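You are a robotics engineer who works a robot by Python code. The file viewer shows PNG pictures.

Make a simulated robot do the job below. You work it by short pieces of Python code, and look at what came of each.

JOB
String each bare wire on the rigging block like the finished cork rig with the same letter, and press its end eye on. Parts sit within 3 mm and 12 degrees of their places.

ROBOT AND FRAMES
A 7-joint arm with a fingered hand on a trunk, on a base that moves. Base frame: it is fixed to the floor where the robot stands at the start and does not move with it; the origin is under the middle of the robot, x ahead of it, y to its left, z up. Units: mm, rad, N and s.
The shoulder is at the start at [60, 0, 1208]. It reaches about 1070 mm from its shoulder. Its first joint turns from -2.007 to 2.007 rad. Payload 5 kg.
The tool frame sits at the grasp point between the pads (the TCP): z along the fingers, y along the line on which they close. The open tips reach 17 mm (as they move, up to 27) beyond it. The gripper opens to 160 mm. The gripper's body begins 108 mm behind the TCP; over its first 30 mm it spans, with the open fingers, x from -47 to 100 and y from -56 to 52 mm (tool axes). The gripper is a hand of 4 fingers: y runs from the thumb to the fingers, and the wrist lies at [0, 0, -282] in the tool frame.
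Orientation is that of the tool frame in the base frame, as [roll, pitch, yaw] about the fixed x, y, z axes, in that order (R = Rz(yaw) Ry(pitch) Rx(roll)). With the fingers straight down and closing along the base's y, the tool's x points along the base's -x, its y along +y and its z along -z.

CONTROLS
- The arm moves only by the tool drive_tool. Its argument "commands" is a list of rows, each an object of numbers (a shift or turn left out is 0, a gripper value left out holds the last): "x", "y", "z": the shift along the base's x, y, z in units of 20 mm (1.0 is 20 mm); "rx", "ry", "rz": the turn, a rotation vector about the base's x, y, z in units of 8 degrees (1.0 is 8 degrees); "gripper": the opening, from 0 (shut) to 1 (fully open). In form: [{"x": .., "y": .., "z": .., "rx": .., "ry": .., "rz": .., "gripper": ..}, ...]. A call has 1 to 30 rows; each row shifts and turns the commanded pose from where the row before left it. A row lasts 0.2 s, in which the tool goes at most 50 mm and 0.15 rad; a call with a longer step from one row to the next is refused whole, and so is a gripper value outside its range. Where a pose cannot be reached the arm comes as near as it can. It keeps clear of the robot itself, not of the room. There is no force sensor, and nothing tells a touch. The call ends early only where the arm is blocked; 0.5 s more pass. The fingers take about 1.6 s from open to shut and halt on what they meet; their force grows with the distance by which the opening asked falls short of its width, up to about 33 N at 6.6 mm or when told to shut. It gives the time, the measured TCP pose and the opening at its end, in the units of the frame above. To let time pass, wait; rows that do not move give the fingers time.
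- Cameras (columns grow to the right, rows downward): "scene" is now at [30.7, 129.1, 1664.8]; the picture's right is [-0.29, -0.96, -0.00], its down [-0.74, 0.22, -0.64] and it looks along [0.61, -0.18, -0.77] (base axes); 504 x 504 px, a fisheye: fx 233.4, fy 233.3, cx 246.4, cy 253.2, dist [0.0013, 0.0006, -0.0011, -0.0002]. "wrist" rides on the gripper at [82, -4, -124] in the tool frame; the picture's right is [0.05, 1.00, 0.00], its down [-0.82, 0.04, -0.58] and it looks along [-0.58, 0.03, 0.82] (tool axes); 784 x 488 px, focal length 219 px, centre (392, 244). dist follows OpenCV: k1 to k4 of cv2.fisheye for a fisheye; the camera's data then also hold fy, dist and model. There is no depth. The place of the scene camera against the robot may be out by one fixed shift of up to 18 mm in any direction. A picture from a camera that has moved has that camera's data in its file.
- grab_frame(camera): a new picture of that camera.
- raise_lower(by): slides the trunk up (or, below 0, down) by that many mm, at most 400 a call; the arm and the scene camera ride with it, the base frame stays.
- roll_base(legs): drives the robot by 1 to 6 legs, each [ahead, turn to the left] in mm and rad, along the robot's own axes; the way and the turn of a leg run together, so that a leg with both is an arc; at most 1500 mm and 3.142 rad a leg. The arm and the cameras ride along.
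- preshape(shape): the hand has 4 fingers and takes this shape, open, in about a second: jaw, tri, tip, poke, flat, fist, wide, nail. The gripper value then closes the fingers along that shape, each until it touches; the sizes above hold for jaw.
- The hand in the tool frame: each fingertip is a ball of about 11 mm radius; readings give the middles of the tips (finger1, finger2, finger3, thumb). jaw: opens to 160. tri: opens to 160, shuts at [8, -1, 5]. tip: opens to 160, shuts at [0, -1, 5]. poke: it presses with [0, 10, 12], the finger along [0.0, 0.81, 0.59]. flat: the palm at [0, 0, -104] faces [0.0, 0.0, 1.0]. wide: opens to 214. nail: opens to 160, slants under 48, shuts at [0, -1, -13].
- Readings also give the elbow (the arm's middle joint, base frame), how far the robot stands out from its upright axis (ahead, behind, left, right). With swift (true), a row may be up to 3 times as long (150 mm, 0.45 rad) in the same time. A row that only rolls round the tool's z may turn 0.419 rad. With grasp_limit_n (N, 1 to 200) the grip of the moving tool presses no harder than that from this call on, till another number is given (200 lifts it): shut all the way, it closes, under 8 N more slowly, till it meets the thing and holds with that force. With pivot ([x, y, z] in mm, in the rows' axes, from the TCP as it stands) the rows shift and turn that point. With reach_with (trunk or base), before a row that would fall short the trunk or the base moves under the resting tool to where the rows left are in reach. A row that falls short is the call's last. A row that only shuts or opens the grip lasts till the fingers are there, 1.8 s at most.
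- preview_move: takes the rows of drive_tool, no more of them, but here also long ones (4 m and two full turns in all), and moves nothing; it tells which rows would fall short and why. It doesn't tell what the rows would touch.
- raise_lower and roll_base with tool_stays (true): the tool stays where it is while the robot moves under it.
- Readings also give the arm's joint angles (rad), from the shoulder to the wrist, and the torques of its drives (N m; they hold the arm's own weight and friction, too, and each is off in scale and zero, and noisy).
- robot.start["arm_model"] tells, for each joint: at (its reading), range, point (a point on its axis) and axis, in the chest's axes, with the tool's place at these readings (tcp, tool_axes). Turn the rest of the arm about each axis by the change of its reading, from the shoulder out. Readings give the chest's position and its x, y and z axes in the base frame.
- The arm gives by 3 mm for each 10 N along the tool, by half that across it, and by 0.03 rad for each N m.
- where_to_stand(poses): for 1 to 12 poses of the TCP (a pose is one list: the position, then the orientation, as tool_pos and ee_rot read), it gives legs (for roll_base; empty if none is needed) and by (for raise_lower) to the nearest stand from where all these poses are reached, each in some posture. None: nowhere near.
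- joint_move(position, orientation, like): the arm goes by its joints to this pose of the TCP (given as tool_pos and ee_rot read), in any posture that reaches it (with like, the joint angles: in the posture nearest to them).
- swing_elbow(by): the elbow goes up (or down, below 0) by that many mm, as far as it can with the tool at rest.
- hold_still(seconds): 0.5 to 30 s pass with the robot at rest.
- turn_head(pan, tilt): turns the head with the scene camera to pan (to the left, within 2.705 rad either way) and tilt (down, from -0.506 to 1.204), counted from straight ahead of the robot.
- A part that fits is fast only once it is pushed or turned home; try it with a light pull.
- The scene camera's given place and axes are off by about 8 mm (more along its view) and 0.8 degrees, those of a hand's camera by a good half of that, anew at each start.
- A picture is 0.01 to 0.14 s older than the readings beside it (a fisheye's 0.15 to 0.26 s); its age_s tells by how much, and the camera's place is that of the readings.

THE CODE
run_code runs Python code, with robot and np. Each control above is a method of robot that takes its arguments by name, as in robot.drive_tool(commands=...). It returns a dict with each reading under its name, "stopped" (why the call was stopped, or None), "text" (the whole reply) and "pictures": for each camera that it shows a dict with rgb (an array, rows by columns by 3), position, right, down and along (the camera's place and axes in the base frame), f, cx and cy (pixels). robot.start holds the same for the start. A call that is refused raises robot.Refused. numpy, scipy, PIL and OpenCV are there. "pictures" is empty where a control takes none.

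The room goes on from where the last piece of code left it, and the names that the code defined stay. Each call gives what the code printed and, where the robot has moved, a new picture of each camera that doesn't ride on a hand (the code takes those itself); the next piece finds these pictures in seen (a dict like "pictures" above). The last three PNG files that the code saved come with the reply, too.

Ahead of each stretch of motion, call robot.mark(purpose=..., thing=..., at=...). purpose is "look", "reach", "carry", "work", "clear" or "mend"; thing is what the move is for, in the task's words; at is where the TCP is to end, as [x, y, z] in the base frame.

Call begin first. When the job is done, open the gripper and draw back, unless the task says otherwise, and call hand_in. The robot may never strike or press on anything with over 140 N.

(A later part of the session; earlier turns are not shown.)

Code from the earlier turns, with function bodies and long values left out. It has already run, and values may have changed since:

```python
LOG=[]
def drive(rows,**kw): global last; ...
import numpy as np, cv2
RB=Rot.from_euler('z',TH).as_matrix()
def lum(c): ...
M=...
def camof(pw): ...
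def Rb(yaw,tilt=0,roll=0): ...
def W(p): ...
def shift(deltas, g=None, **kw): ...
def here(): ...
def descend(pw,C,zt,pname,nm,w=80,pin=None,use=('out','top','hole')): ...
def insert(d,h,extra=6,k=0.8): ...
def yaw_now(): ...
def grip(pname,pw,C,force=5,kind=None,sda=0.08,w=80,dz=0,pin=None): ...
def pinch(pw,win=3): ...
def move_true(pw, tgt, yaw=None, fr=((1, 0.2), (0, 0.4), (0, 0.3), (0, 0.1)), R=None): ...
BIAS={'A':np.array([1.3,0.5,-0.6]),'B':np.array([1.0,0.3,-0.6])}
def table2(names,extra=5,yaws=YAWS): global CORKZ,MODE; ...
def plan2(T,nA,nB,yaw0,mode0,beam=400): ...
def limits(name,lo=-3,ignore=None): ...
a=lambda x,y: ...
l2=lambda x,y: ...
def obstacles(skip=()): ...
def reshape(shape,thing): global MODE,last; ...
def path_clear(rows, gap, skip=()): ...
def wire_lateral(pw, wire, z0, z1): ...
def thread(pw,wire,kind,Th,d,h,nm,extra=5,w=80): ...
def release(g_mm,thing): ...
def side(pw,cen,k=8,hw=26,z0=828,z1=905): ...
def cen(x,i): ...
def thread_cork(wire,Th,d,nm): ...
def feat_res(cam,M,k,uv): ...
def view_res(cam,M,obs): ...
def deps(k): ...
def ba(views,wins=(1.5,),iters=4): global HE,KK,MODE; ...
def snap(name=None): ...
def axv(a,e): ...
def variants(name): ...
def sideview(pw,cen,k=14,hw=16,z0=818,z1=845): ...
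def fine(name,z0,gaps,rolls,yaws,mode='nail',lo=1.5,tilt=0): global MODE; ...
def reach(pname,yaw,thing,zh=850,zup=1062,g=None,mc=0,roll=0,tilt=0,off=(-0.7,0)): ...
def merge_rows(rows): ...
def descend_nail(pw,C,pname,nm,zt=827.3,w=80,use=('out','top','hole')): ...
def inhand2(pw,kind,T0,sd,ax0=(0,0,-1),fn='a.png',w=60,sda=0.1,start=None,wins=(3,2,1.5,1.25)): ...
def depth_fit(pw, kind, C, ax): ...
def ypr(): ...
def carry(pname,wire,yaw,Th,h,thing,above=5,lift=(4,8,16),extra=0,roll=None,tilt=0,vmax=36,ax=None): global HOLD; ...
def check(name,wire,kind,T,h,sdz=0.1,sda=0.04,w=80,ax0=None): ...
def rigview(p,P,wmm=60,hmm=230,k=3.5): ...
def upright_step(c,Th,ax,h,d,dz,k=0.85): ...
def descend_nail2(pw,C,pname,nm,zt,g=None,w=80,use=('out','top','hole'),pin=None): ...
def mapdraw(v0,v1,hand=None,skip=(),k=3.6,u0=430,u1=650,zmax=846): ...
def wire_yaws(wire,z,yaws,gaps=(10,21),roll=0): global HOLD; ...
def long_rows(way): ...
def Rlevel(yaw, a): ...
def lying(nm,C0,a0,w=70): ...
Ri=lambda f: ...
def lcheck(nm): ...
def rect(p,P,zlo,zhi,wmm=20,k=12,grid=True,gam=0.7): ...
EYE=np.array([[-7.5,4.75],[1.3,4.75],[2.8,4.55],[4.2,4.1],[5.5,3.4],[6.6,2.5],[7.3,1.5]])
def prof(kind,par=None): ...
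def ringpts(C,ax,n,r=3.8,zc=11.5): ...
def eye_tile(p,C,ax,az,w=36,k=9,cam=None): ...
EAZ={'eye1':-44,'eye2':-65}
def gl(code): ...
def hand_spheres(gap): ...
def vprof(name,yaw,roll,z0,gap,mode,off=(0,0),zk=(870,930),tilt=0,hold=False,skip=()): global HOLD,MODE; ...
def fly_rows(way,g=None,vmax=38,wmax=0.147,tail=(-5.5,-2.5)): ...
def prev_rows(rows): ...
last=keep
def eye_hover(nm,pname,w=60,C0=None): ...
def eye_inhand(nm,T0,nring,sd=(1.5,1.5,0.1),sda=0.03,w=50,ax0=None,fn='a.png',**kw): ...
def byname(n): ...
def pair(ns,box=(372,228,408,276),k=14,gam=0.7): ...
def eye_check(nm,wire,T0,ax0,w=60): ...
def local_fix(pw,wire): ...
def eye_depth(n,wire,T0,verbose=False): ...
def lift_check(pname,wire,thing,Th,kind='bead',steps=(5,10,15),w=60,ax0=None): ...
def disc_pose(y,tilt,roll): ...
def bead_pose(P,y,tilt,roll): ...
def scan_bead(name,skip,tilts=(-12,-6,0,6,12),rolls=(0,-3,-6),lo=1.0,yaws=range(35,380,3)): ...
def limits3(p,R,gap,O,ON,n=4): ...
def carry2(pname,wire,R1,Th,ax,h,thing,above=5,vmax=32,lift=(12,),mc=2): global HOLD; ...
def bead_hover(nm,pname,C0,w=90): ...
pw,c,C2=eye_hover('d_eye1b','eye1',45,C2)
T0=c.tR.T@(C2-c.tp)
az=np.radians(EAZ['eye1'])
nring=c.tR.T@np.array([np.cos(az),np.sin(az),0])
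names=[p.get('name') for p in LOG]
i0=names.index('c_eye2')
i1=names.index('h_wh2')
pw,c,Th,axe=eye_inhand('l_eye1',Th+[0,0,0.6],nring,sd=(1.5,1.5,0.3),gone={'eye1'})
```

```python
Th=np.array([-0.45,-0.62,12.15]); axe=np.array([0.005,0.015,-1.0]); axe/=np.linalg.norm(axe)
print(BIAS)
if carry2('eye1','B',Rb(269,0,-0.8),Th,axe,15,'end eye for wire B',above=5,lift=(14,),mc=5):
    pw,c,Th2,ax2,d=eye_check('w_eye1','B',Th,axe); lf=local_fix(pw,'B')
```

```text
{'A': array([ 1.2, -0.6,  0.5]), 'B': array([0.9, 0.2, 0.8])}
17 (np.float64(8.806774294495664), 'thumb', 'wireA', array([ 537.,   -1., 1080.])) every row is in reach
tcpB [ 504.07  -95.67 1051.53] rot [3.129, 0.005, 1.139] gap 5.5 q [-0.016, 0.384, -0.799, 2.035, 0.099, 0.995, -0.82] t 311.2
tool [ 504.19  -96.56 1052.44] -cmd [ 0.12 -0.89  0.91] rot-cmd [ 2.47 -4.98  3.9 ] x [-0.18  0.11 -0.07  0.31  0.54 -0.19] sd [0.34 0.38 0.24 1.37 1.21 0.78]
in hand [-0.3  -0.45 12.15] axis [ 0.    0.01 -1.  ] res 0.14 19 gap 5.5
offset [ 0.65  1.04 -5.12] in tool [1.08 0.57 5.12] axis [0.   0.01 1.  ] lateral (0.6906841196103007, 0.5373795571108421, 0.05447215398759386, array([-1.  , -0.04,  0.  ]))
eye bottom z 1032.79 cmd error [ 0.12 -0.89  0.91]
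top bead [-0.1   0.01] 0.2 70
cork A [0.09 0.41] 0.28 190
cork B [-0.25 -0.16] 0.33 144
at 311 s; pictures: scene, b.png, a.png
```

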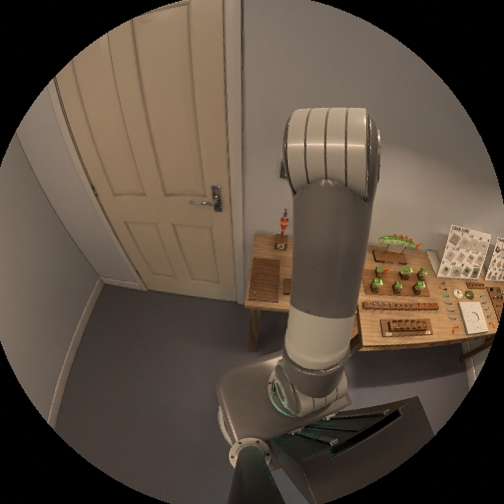

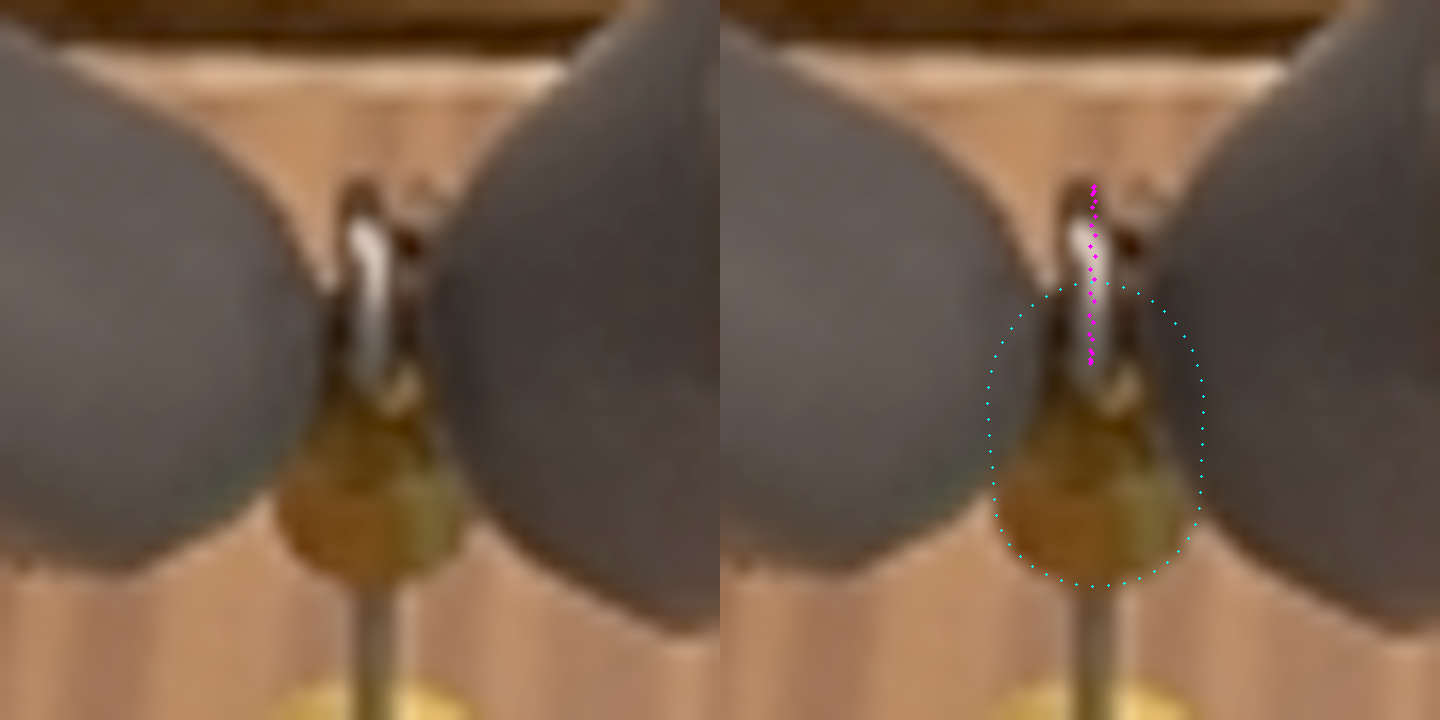

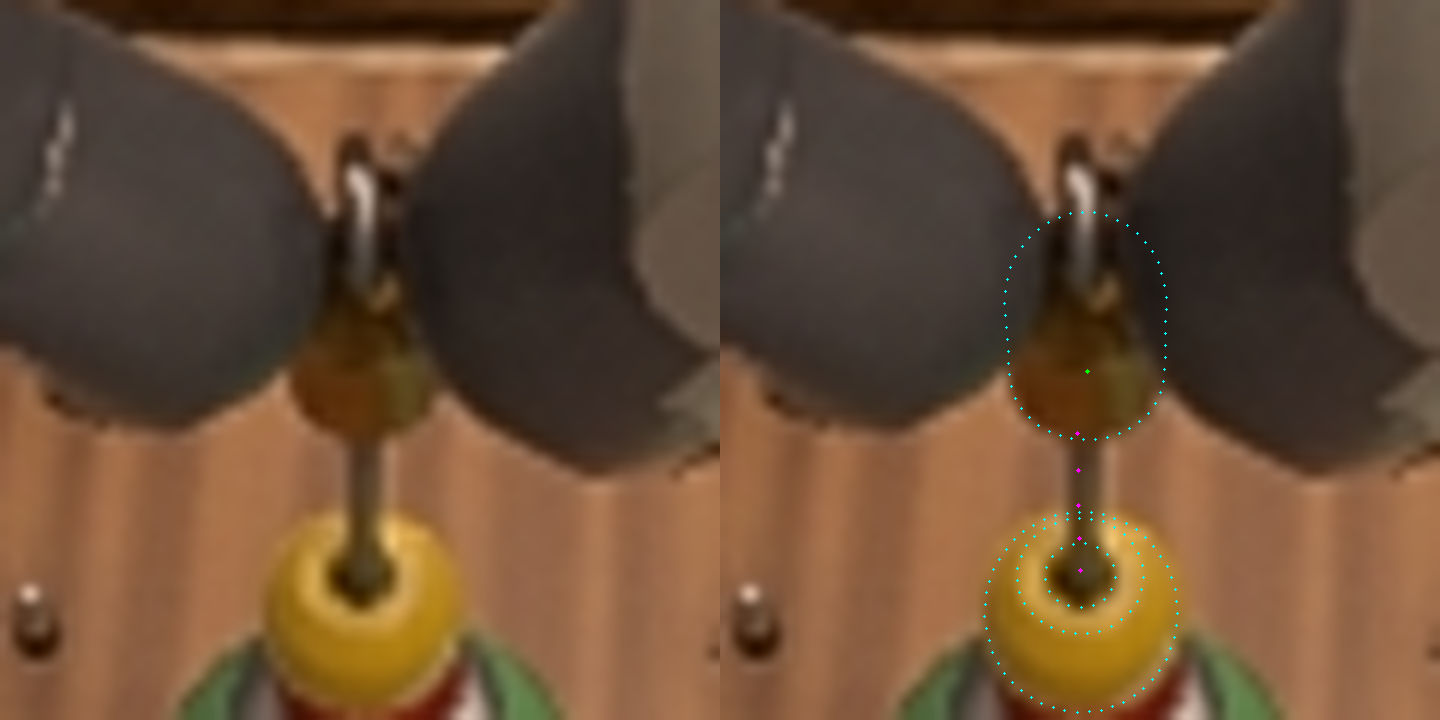

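```python
shift([(0.1,0.8,-2.2),(0,0,-1.4)])
pw,c,Th2,ax2,d=eye_check('w_eye1b','B',Th,axe); lf=local_fix(pw,'B')
```

```text
tool [ 504.69  -95.56 1049.37] -cmd [ 0.53 -0.69  1.44] rot-cmd [ 2.09 -4.58  4.19] x [ 0.08 -0.82 -0.46 -0.23  0.23  0.23] sd [0.33 0.37 0.23 1.36 1.19 0.73]
in hand [-0.29 -0.46 12.15] axis [ 0.01  0.01 -1.  ] res 0.15 18 gap 5.5
offset [ 0.15  0.01 -2.04] in tool [0.03 0.13 2.04] axis [0.   0.01 1.  ] lateral (0.45177961717065096, 0.1260282993458568, 0.05137479678531939, array([-1.  , -0.04,  0.  ]))
eye bottom z 1029.71 cmd error [ 0.53 -0.69  1.44]
top bead [-0.1  0.1] 0.19 73
cork A [0.17 0.36] 0.38 193
cork B [-0.17  0.03] 0.31 141
at 312 s; pictures: scene, b.png, a.png
```

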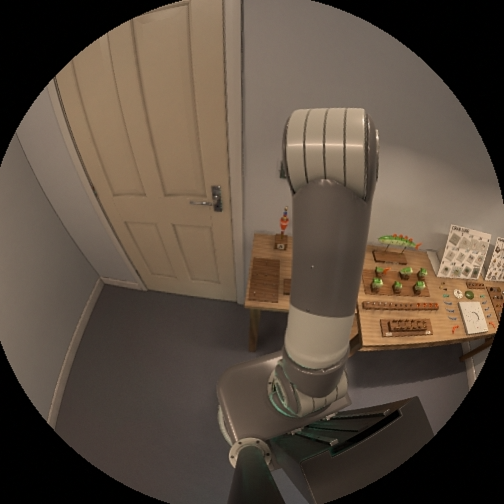

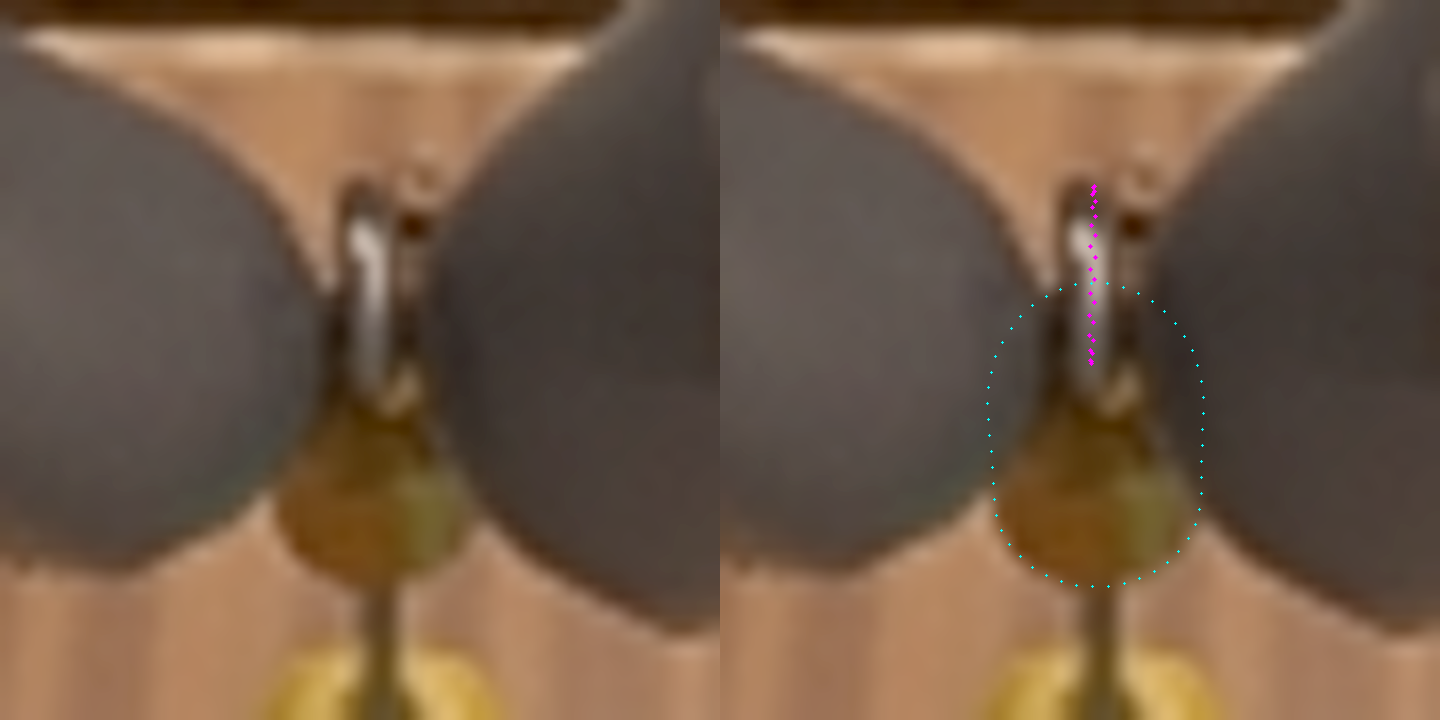

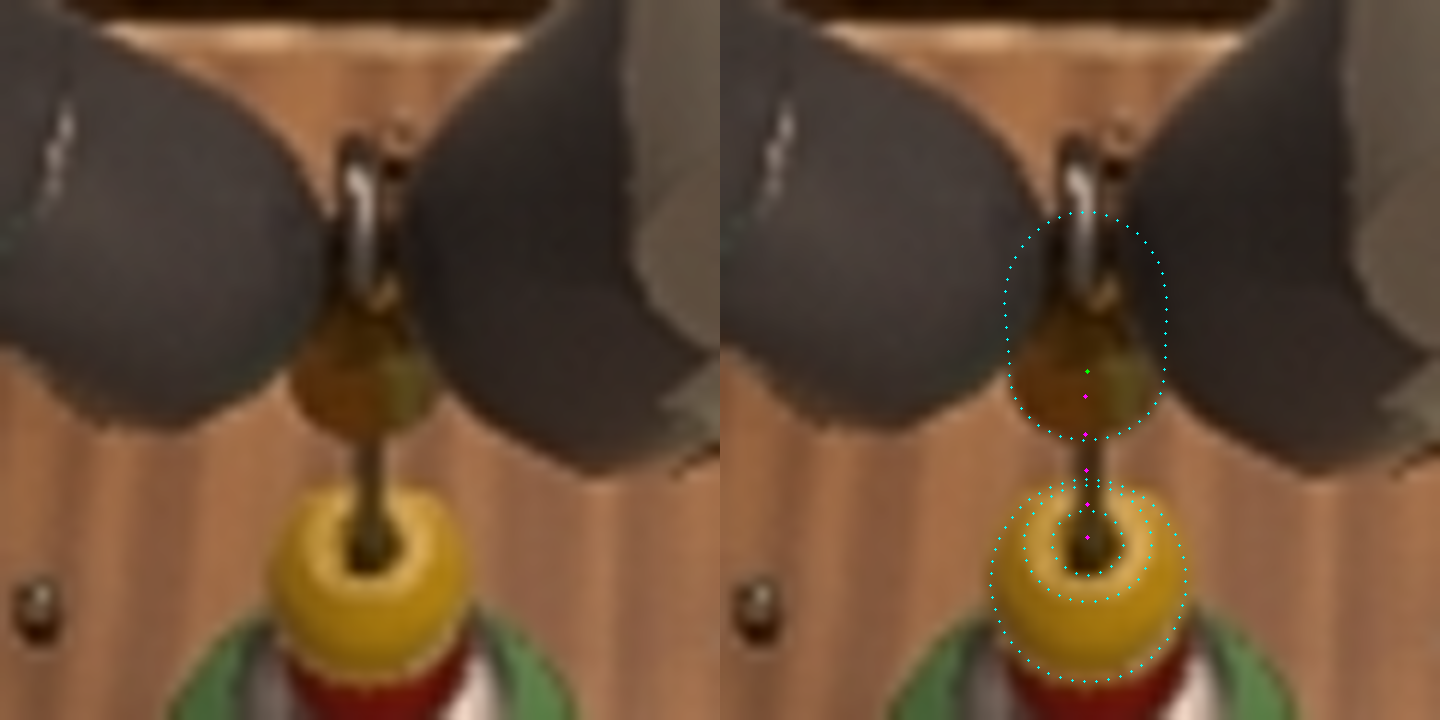

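```python
shift([(-0.1,-0.1,-2.5),(0,0,-2),(0,0,-1.7)])
pw,c,Th2,ax2,d=eye_check('w_eye1c','B',Th,axe); eye_depth('w_eye1c','B',Th); print(here(),last['fingertips'])
```

```text
tool [ 504.62  -95.69 1043.98] -cmd [ 0.55 -0.73  2.25] rot-cmd [ 1.35 -5.43  3.76] x [-0.24 -0.56  0.82 -0.64 -0.56 -0.54] sd [0.34 0.37 0.24 1.37 1.23 0.83]
in hand [-0.5  -0.82 12.15] axis [ 0.01  0.02 -1.  ] res 0.18 21 gap 5.6
offset [0.58 0.37 3.35] in tool [ 0.37  0.61 -3.35] axis [0.   0.01 1.  ] lateral (2.373886759385877, 0.6297331794236118, 0.03965373741087613, array([-1.  , -0.04,  0.  ]))
eye bottom z 1024.32 cmd error [ 0.55 -0.73  2.25]
w_eye1c tcp z 1043.98 cmd z 1041.73 bead [-0.35  0.07] cork [-0.38  0.12] | wire at pinch, in tool [-0.17 -0.55  5.99] | bottom if on wire z 1025.06 side [-0.24 -0.01] in tool [-0.11 -0.95 18.91] proprio [0.7  0.18 2.47]
[ 504.07  -94.97 1041.73] [[30.5, 100.5, 2.7], [0.4, 11.4, 5.6], [-30.4, 100.3, 2.1], [0.0, -15.2, 4.2]]
at 313 s; pictures: scene, b.png, a.png
```

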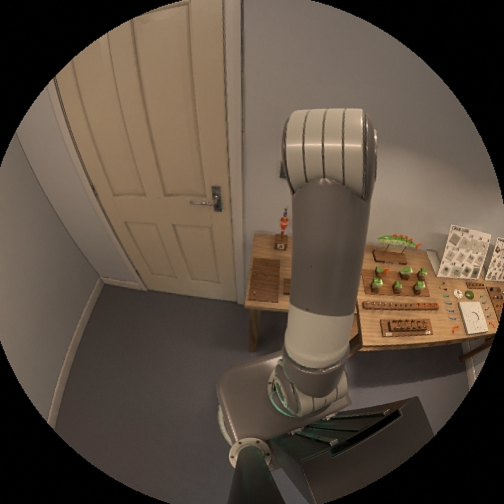

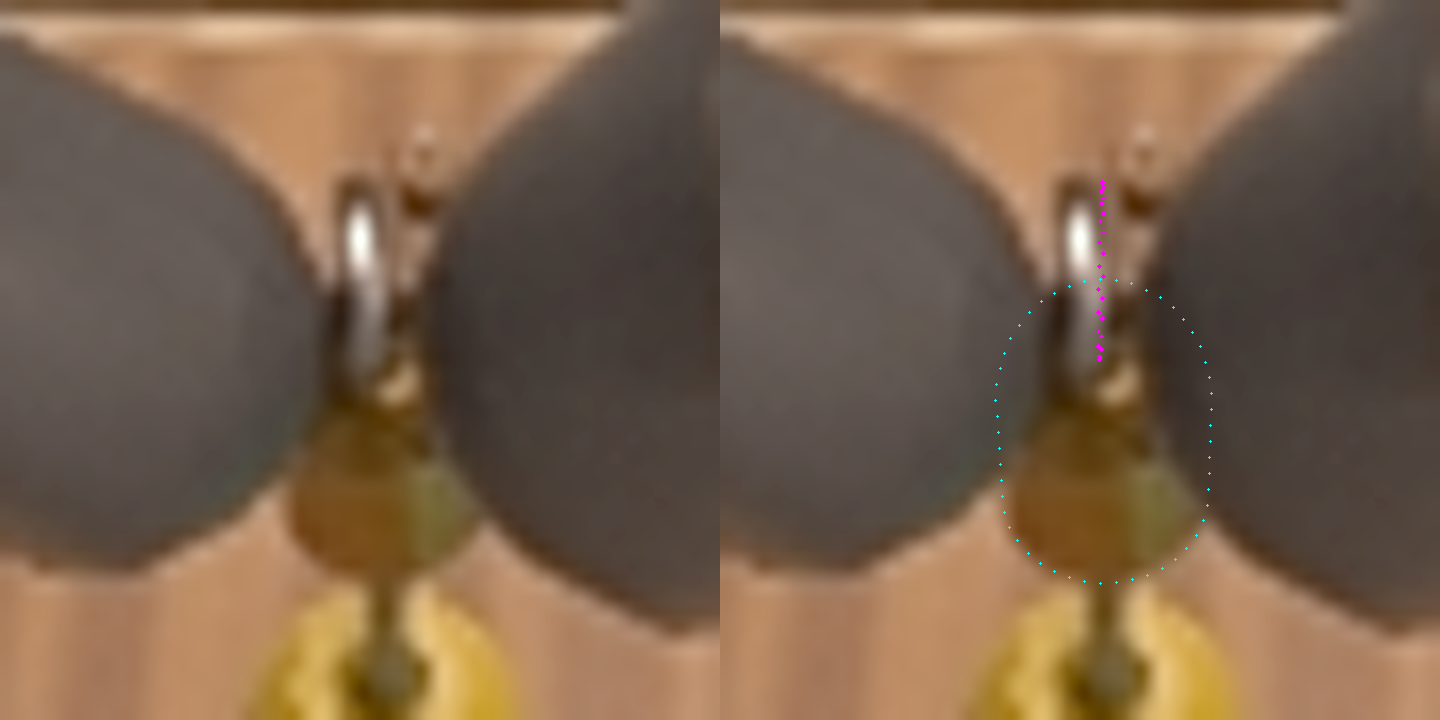

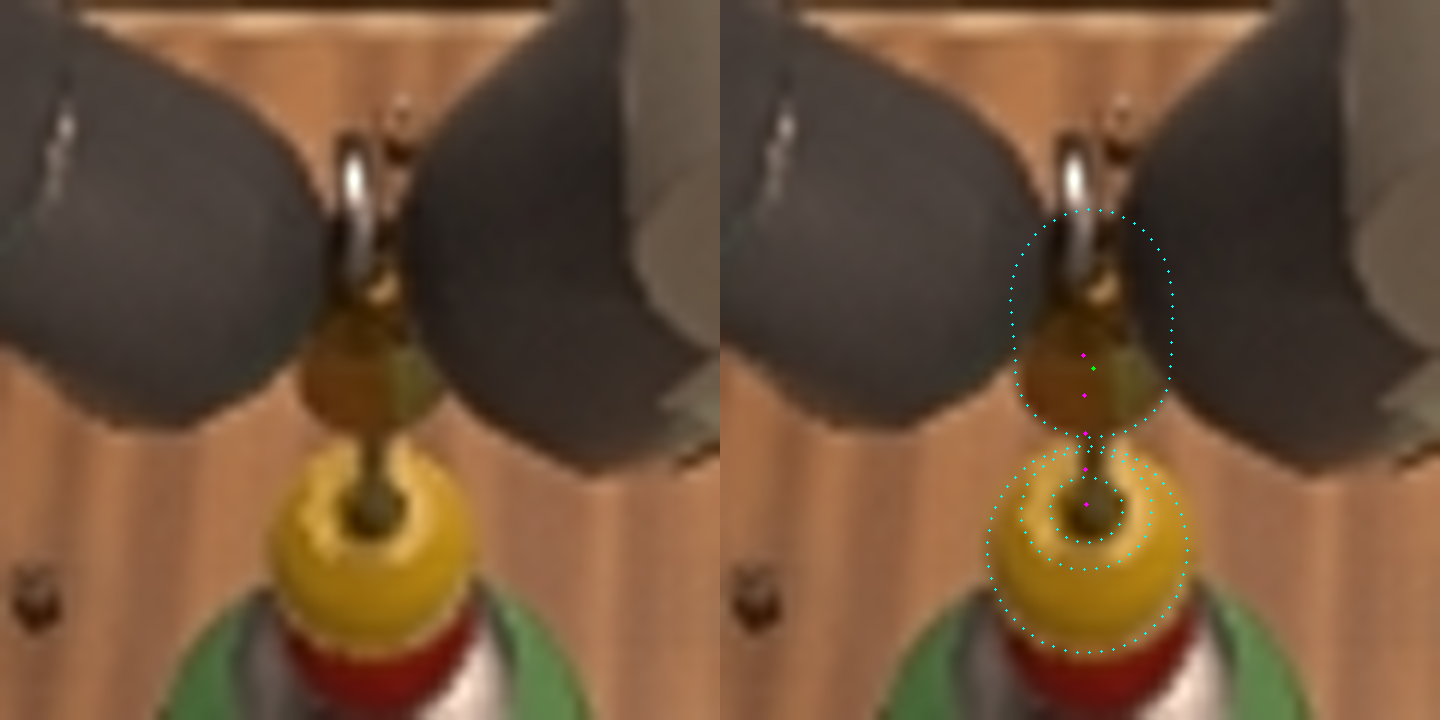

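```python
robot.mark(purpose='work',thing='end eye for wire B',at=list(map(float,W(np.r_[M['tB'][:2],1035.7]))))
shift([(-0.7,0,-0.8),(0,0,-1.7)])
pw,c,Th2,ax2,d=eye_check('w_eye1d','B',Th,axe); eye_depth('w_eye1d','B',Th); print(here(),last['fingertips'])
axe_keep=axe.copy()
for n in ['w_eye2b','w_eye2c','w_eye2d','w_eye2e','w_eye2f']: eye_depth(n,'A',np.array([-0.5,-0.55,12.7]))
```

```text
tool [ 504.3   -96.55 1042.61] -cmd [ 0.93 -1.58  3.38] rot-cmd [-0.15 -5.07  3.96] x [-0.66  0.36 -0.2   0.51  0.49 -0.8 ] sd [0.34 0.37 0.25 1.37 1.23 0.88]
in hand [-0.52 -0.33 12.15] axis [ 0.    0.01 -1.  ] res 0.16 21 gap 6.1
offset [0.38 1.25 4.71] in tool [ 1.23  0.42 -4.71] axis [0.   0.01 1.  ] lateral (2.0762357084432153, 0.639075555938708, 0.030319060481537097, array([-1.  , -0.05,  0.  ]))
eye bottom z 1022.96 cmd error [ 0.93 -1.58  3.38]
w_eye1d tcp z 1042.61 cmd z 1039.23 bead [-0.19 -0.12] cork [-0.24 -0.28] | wire at pinch, in tool [ 0.51 -0.09  6.  ] | bottom if on wire z 1024.87 side [-0.23 -0.01] in tool [ 0.55 -0.49 17.73] proprio [ 1.52 -1.62  2.47]
[ 503.37  -94.97 1039.23] [[30.5, 100.5, 2.7], [0.4, 11.4, 5.6], [-30.4, 100.3, 2.1], [0.0, -15.2, 4.2]]
w_eye2b tcp z 1045.17 cmd z 1043.36 bead [0.44 0.66] cork [0.31 0.61] | wire at pinch, in tool [-0.89  0.5   6.02] | bottom if on wire z 1025.39 side [-0.27  0.15] in tool [-0.88 -0.29 19.78] proprio [1.01 0.39 2.94]
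w_eye2c tcp z 1042.83 cmd z 1039.36 bead [-0.11  0.88] cork [-0.07  0.87] | wire at pinch, in tool [-1.52  0.29  6.02] | bottom if on wire z 1022.76 side [-0.66  0.37] in tool [-1.58 -0.99 20.05] proprio [ 0.4  -0.2   4.14]
w_eye2d tcp z 1040.23 cmd z 1035.36 bead [0.12 1.12] cork [-0.16  0.67] | wire at pinch, in tool [ 0.04 -0.02  6.  ] | bottom if on wire z 1022.22 side [-0.3   0.17] in tool [ 0.   -0.8  17.99] proprio [2.02 0.6  6.54]
w_eye2e tcp z 1035.98 cmd z 1031.36 bead [-0.14  0.88] cork [-0.09  0.86] | wire at pinch, in tool [-0.04  0.52  6.03] | bottom if on wire z 1017.28 side [-0.43  0.24] in tool [-0.1  -0.46 18.7 ] proprio [1.69 1.87 5.84]
w_eye2f tcp z 1035.68 cmd z 1028.36 bead [0.27 0.05] cork [0.32 0.48] | wire at pinch, in tool [-0.75  0.43  6.02] | bottom if on wire z 1016.86 side [-0.49  0.27] in tool [-0.83 -0.6  18.8 ] proprio [0.   0.48 8.04]
at 314 s; pictures: scene, b.png, a.png
```

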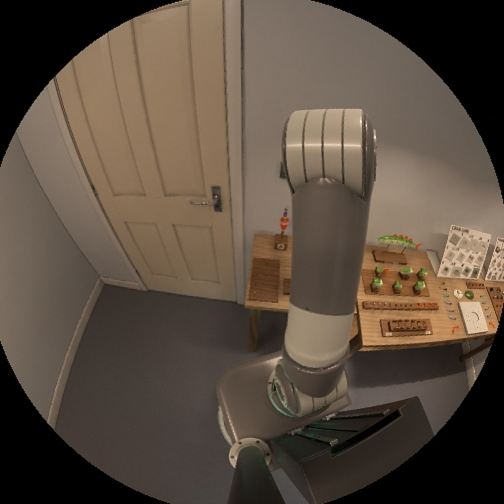

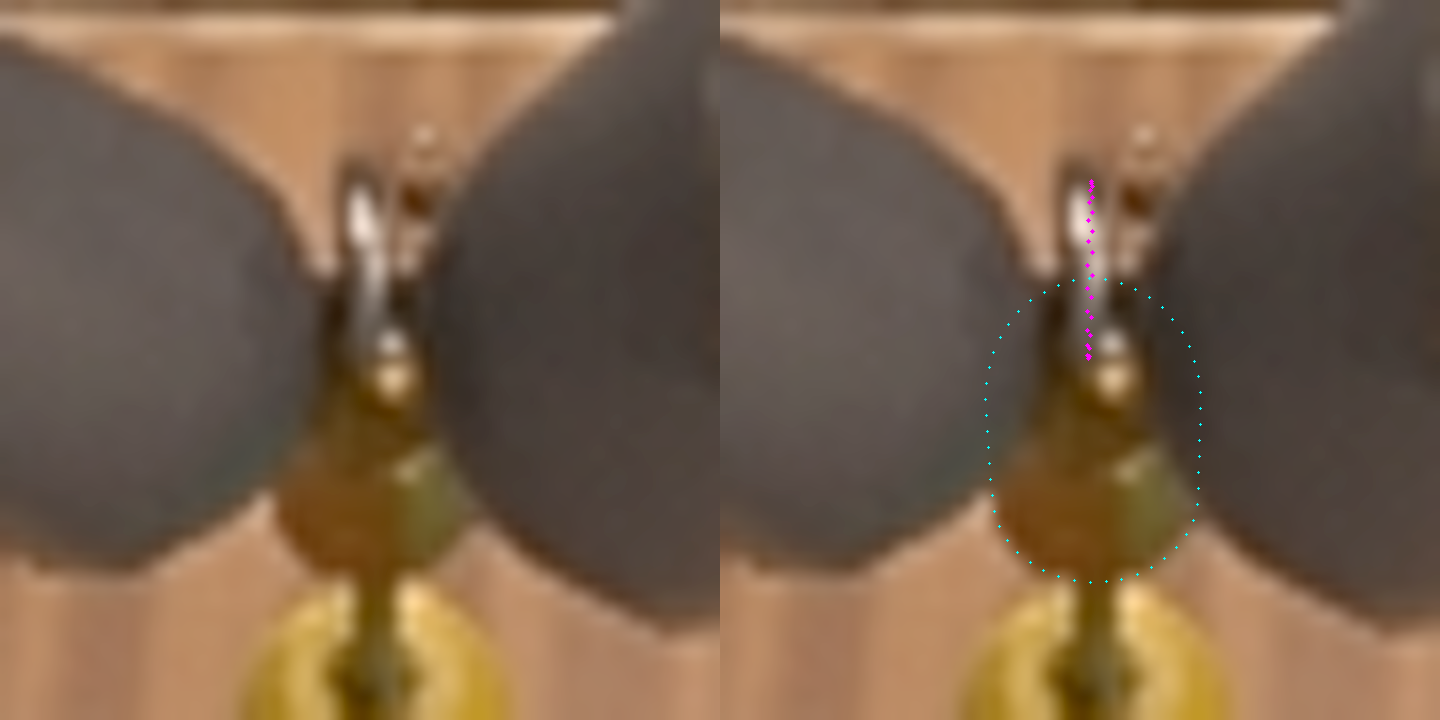

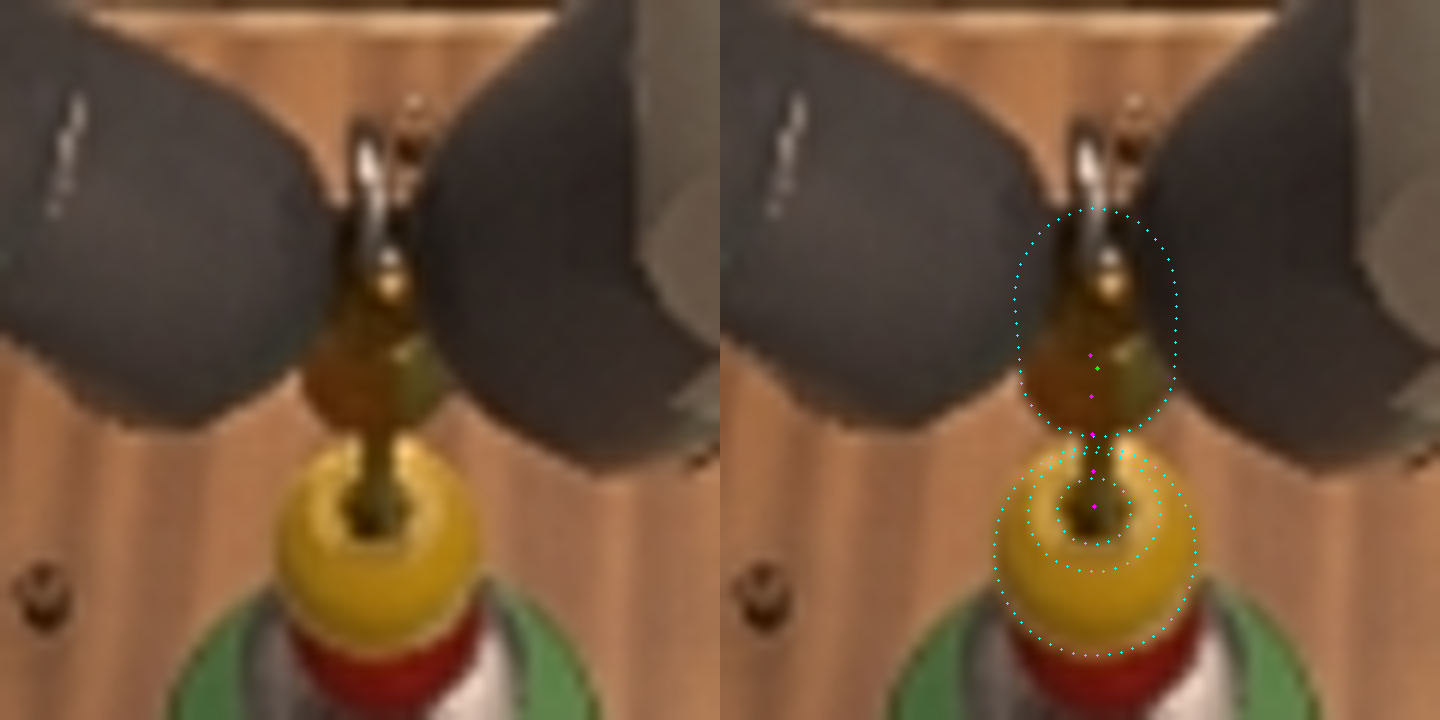

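```python
shift([(-0.1,0.7,-1.2),(0,0.1,-1.2),(0,0,-1.1)],g=0,grasp_limit_n=30)
pw,c,Th2,ax2,d=eye_check('w_eye1e','B',Th,axe); eye_depth('w_eye1e','B',Th); print(here(),last['fingertips'])
```

```text
tool [ 504.64  -95.19 1041.16] -cmd [ 1.38 -1.02  5.43] rot-cmd [-0.38 -5.69  4.4 ] x [-0.63 -0.29  0.46 -0.38  0.66 -0.22] sd [0.33 0.37 0.24 1.37 1.22 0.83]
in hand [-1.48 -0.72 12.15] axis [ 0.01  0.01 -1.  ] res 0.13 15 gap 5.7
offset [0.44 0.85 6.16] in tool [ 0.83  0.51 -6.16] axis [0.   0.01 1.  ] lateral (-4.22068467825195, -0.29387672720123964, 0.019108839182722492, array([-1.  , -0.04,  0.  ]))
eye bottom z 1021.51 cmd error [ 1.38 -1.02  5.43]
w_eye1e tcp z 1041.16 cmd z 1035.73 bead [-0.13 -0.22] cork [-0.25 -0.04] | wire at pinch, in tool [-0.95 -0.34  6.  ] | bottom if on wire z 1022.57 side [-0.33 -0.01] in tool [-0.9  -0.85 18.58] proprio [ 1.02 -1.04  4.37]
[ 503.27  -94.17 1035.73] [[29.8, 96.1, 3.9], [0.5, 9.9, 5.1], [-30.3, 95.0, 3.7], [0.2, -11.7, 2.1]]
at 315 s; pictures: scene, b.png, a.png
```

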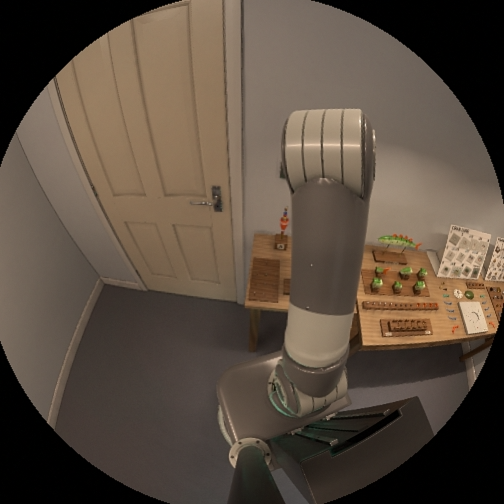

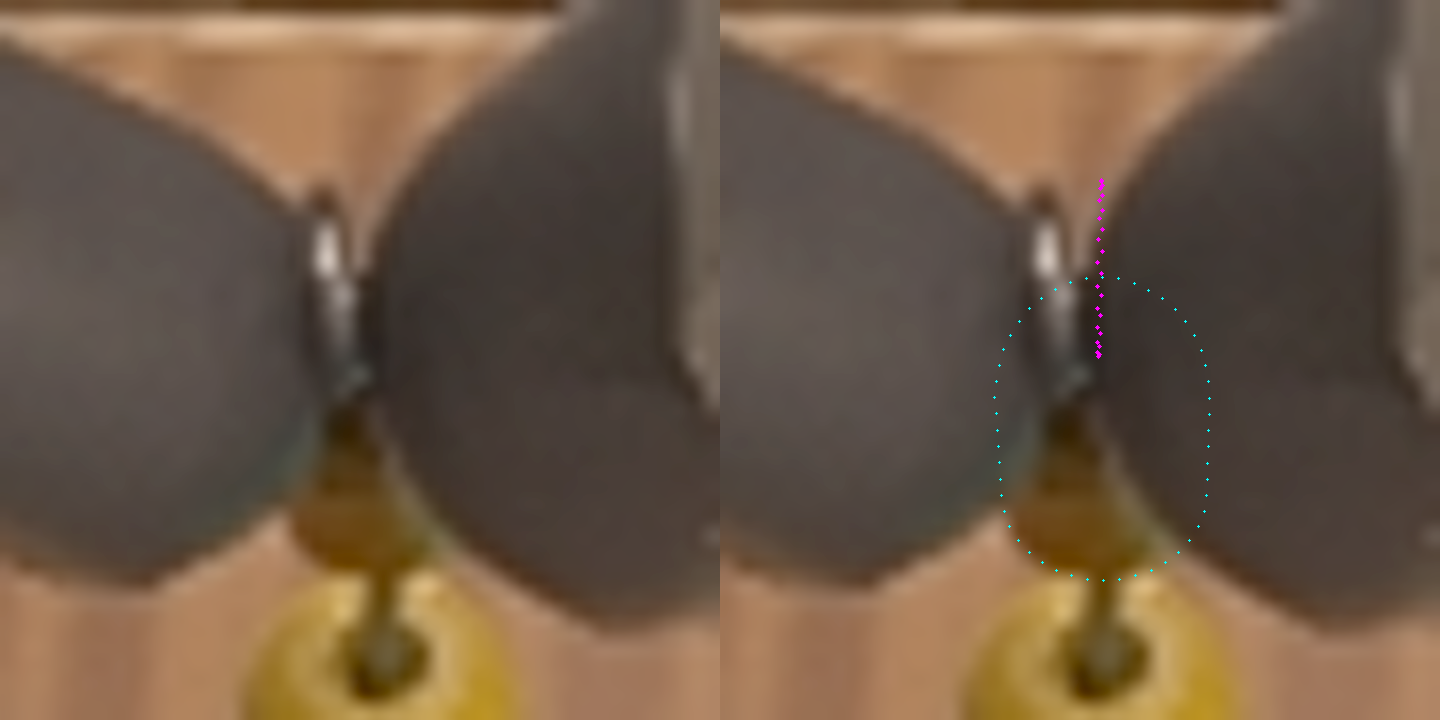

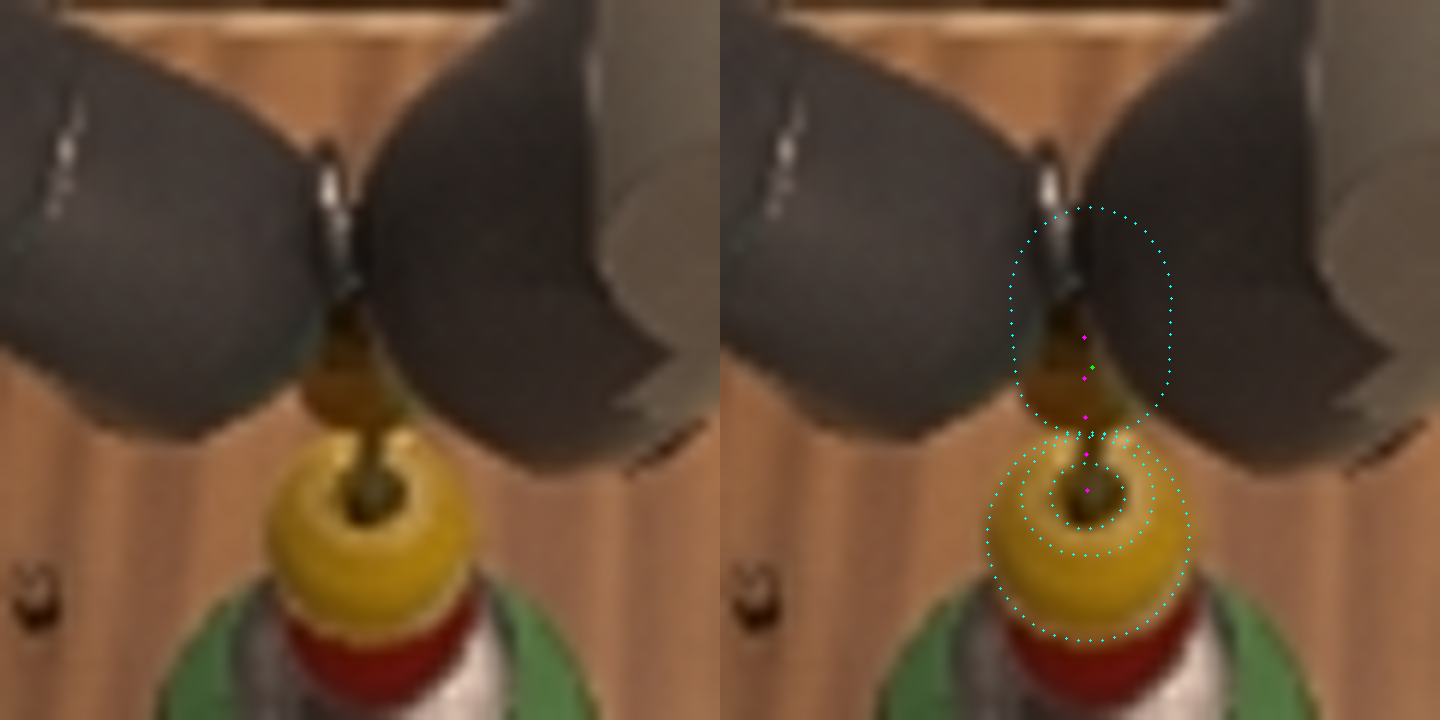

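```python
shift([(-1.1,-0.45,-0.6),(-0.4,-0.1,-1.2),(0,0,-1.2)],g=0)
pw,c,Th2,ax2,d=eye_check('w_eye1f','B',Th,axe); eye_depth('w_eye1f','B',Th); print(here(),last['fingertips'])
```

```text
tool [ 504.05  -95.78 1037.4 ] -cmd [ 2.29 -1.06  4.67] rot-cmd [-1.43 -4.22  5.  ] x [-0.73  0.09 -0.15 -0.17  0.49 -0.49] sd [0.34 0.37 0.25 1.39 1.26 0.9 ]
in hand [-1.11 -0.3  12.15] axis [ 0.    0.01 -1.  ] res 0.22 16 gap 5.6
offset [0.58 1.06 9.92] in tool [ 1.03  0.71 -9.91] axis [-0.    0.01  1.  ] lateral (-2.7004106614849634, -1.0801698766240455, 0.01663892342138168, array([-1.  , -0.05,  0.  ]))
eye bottom z 1017.76 cmd error [ 2.29 -1.06  4.67]
w_eye1f tcp z 1037.4 cmd z 1032.73 bead [-0.19  0.12] cork [-0.2  -0.28] | wire at pinch, in tool [-0.03  0.16  6.  ] | bottom if on wire z 1019.73 side [-0.44 -0.02] in tool [-0.01 -0.46 17.67] proprio [ 2.27 -1.15  5.47]
[ 501.77  -94.72 1032.73] [[30.7, 95.9, 5.4], [0.3, 10.5, 5.9], [-30.3, 95.0, 3.7], [0.2, -11.7, 2.1]]
at 316 s; pictures: scene, b.png, a.png
```

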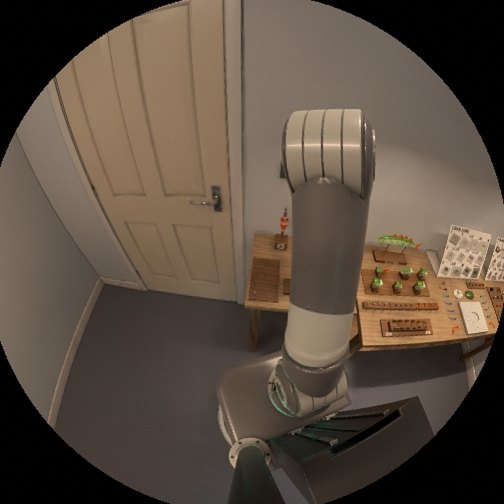

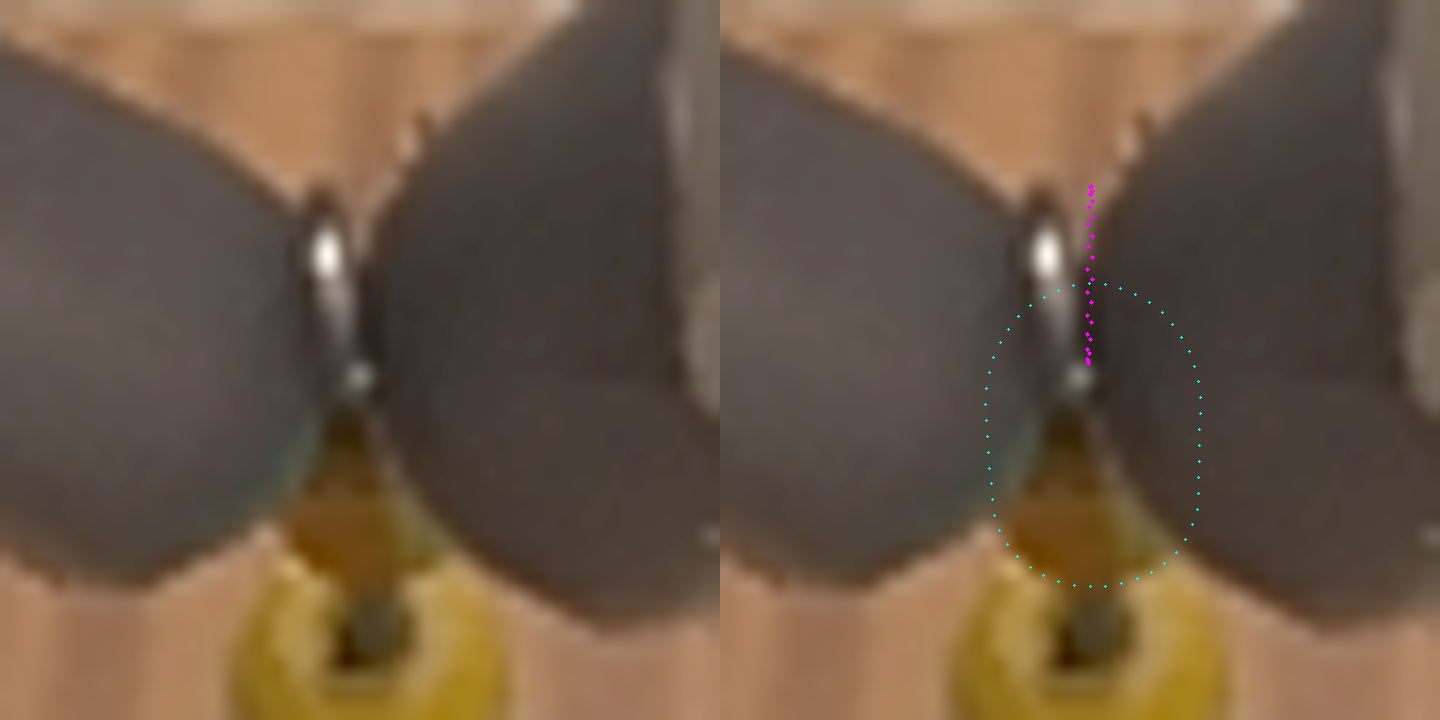

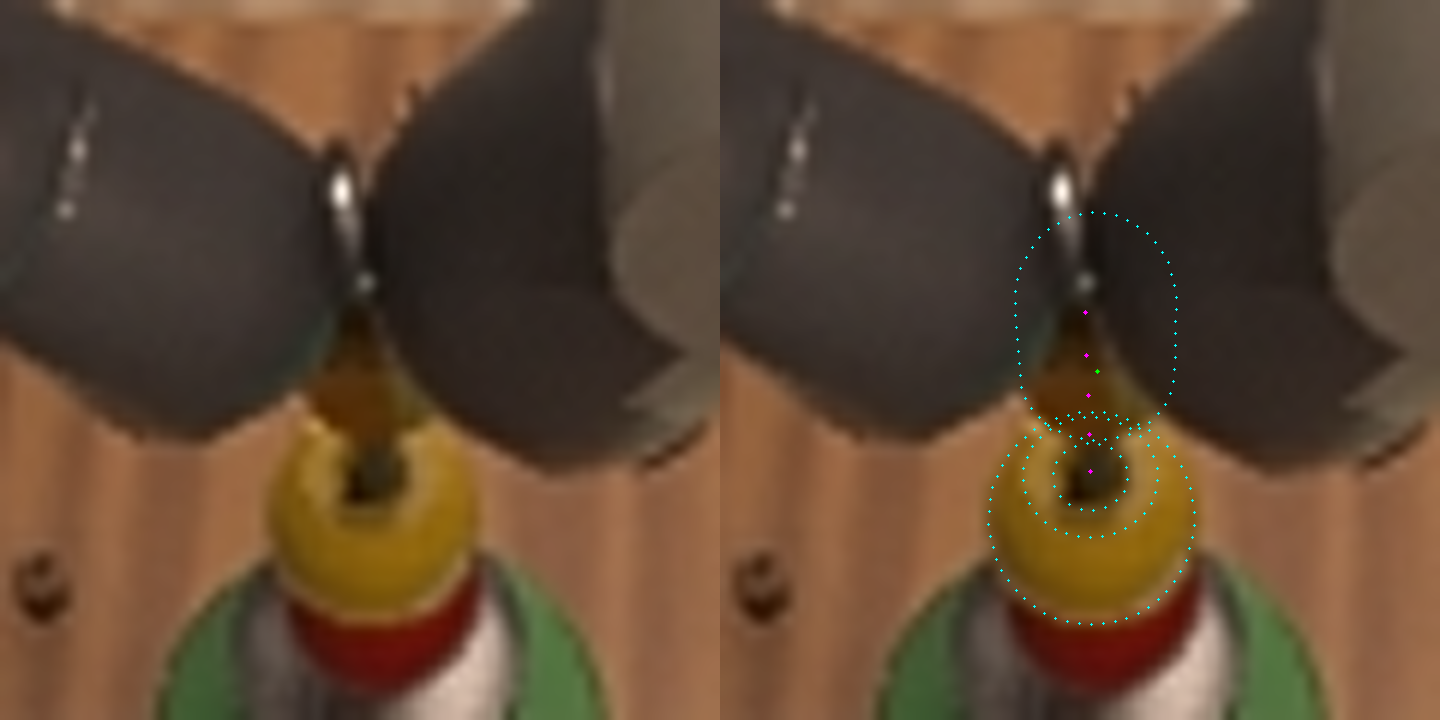

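```python
shift([(-0.5,0,-1.5),(-0.2,0,-1.5),(0,0,-1.3)],g=0)
pw,c,Th2,ax2,d=eye_check('w_eye1g','B',Th,axe); eye_depth('w_eye1g','B',Th); print(here(),last['fingertips'])
```

```text
tool [ 503.57  -95.69 1035.47] -cmd [ 2.51 -0.97  7.04] rot-cmd [-5.51 -5.04  5.36] x [-0.95 -0.27 -0.39  0.09 -0.15 -0.03] sd [0.34 0.37 0.25 1.38 1.26 0.93]
in hand [-1.36  0.09 12.15] axis [ 0.    0.02 -1.  ] res 0.2 17 gap 5.6
offset [ 0.61  1.24 11.84] in tool [  1.2    0.81 -11.84] axis [-0.    0.01  1.  ] lateral (1.6766914142186484, -0.18590700445048577, 0.020558081196699912, array([-1.  , -0.06,  0.  ]))
eye bottom z 1015.83 cmd error [ 2.51 -0.97  7.04]
w_eye1g tcp z 1035.47 cmd z 1028.43 bead [-0.18  0.02] cork [-0.17 -0.09] | wire at pinch, in tool [-0.2   0.64  6.01] | bottom if on wire z 1017.93 side [-0.5  -0.03] in tool [-0.18 -0.08 17.54] proprio [ 3.22 -0.49  7.87]
[ 501.07  -94.72 1028.43] [[30.7, 95.9, 5.4], [0.1, 12.1, 5.9], [-30.3, 95.0, 3.7], [0.2, -11.7, 2.1]]
at 317 s; pictures: scene, b.png, a.png
```

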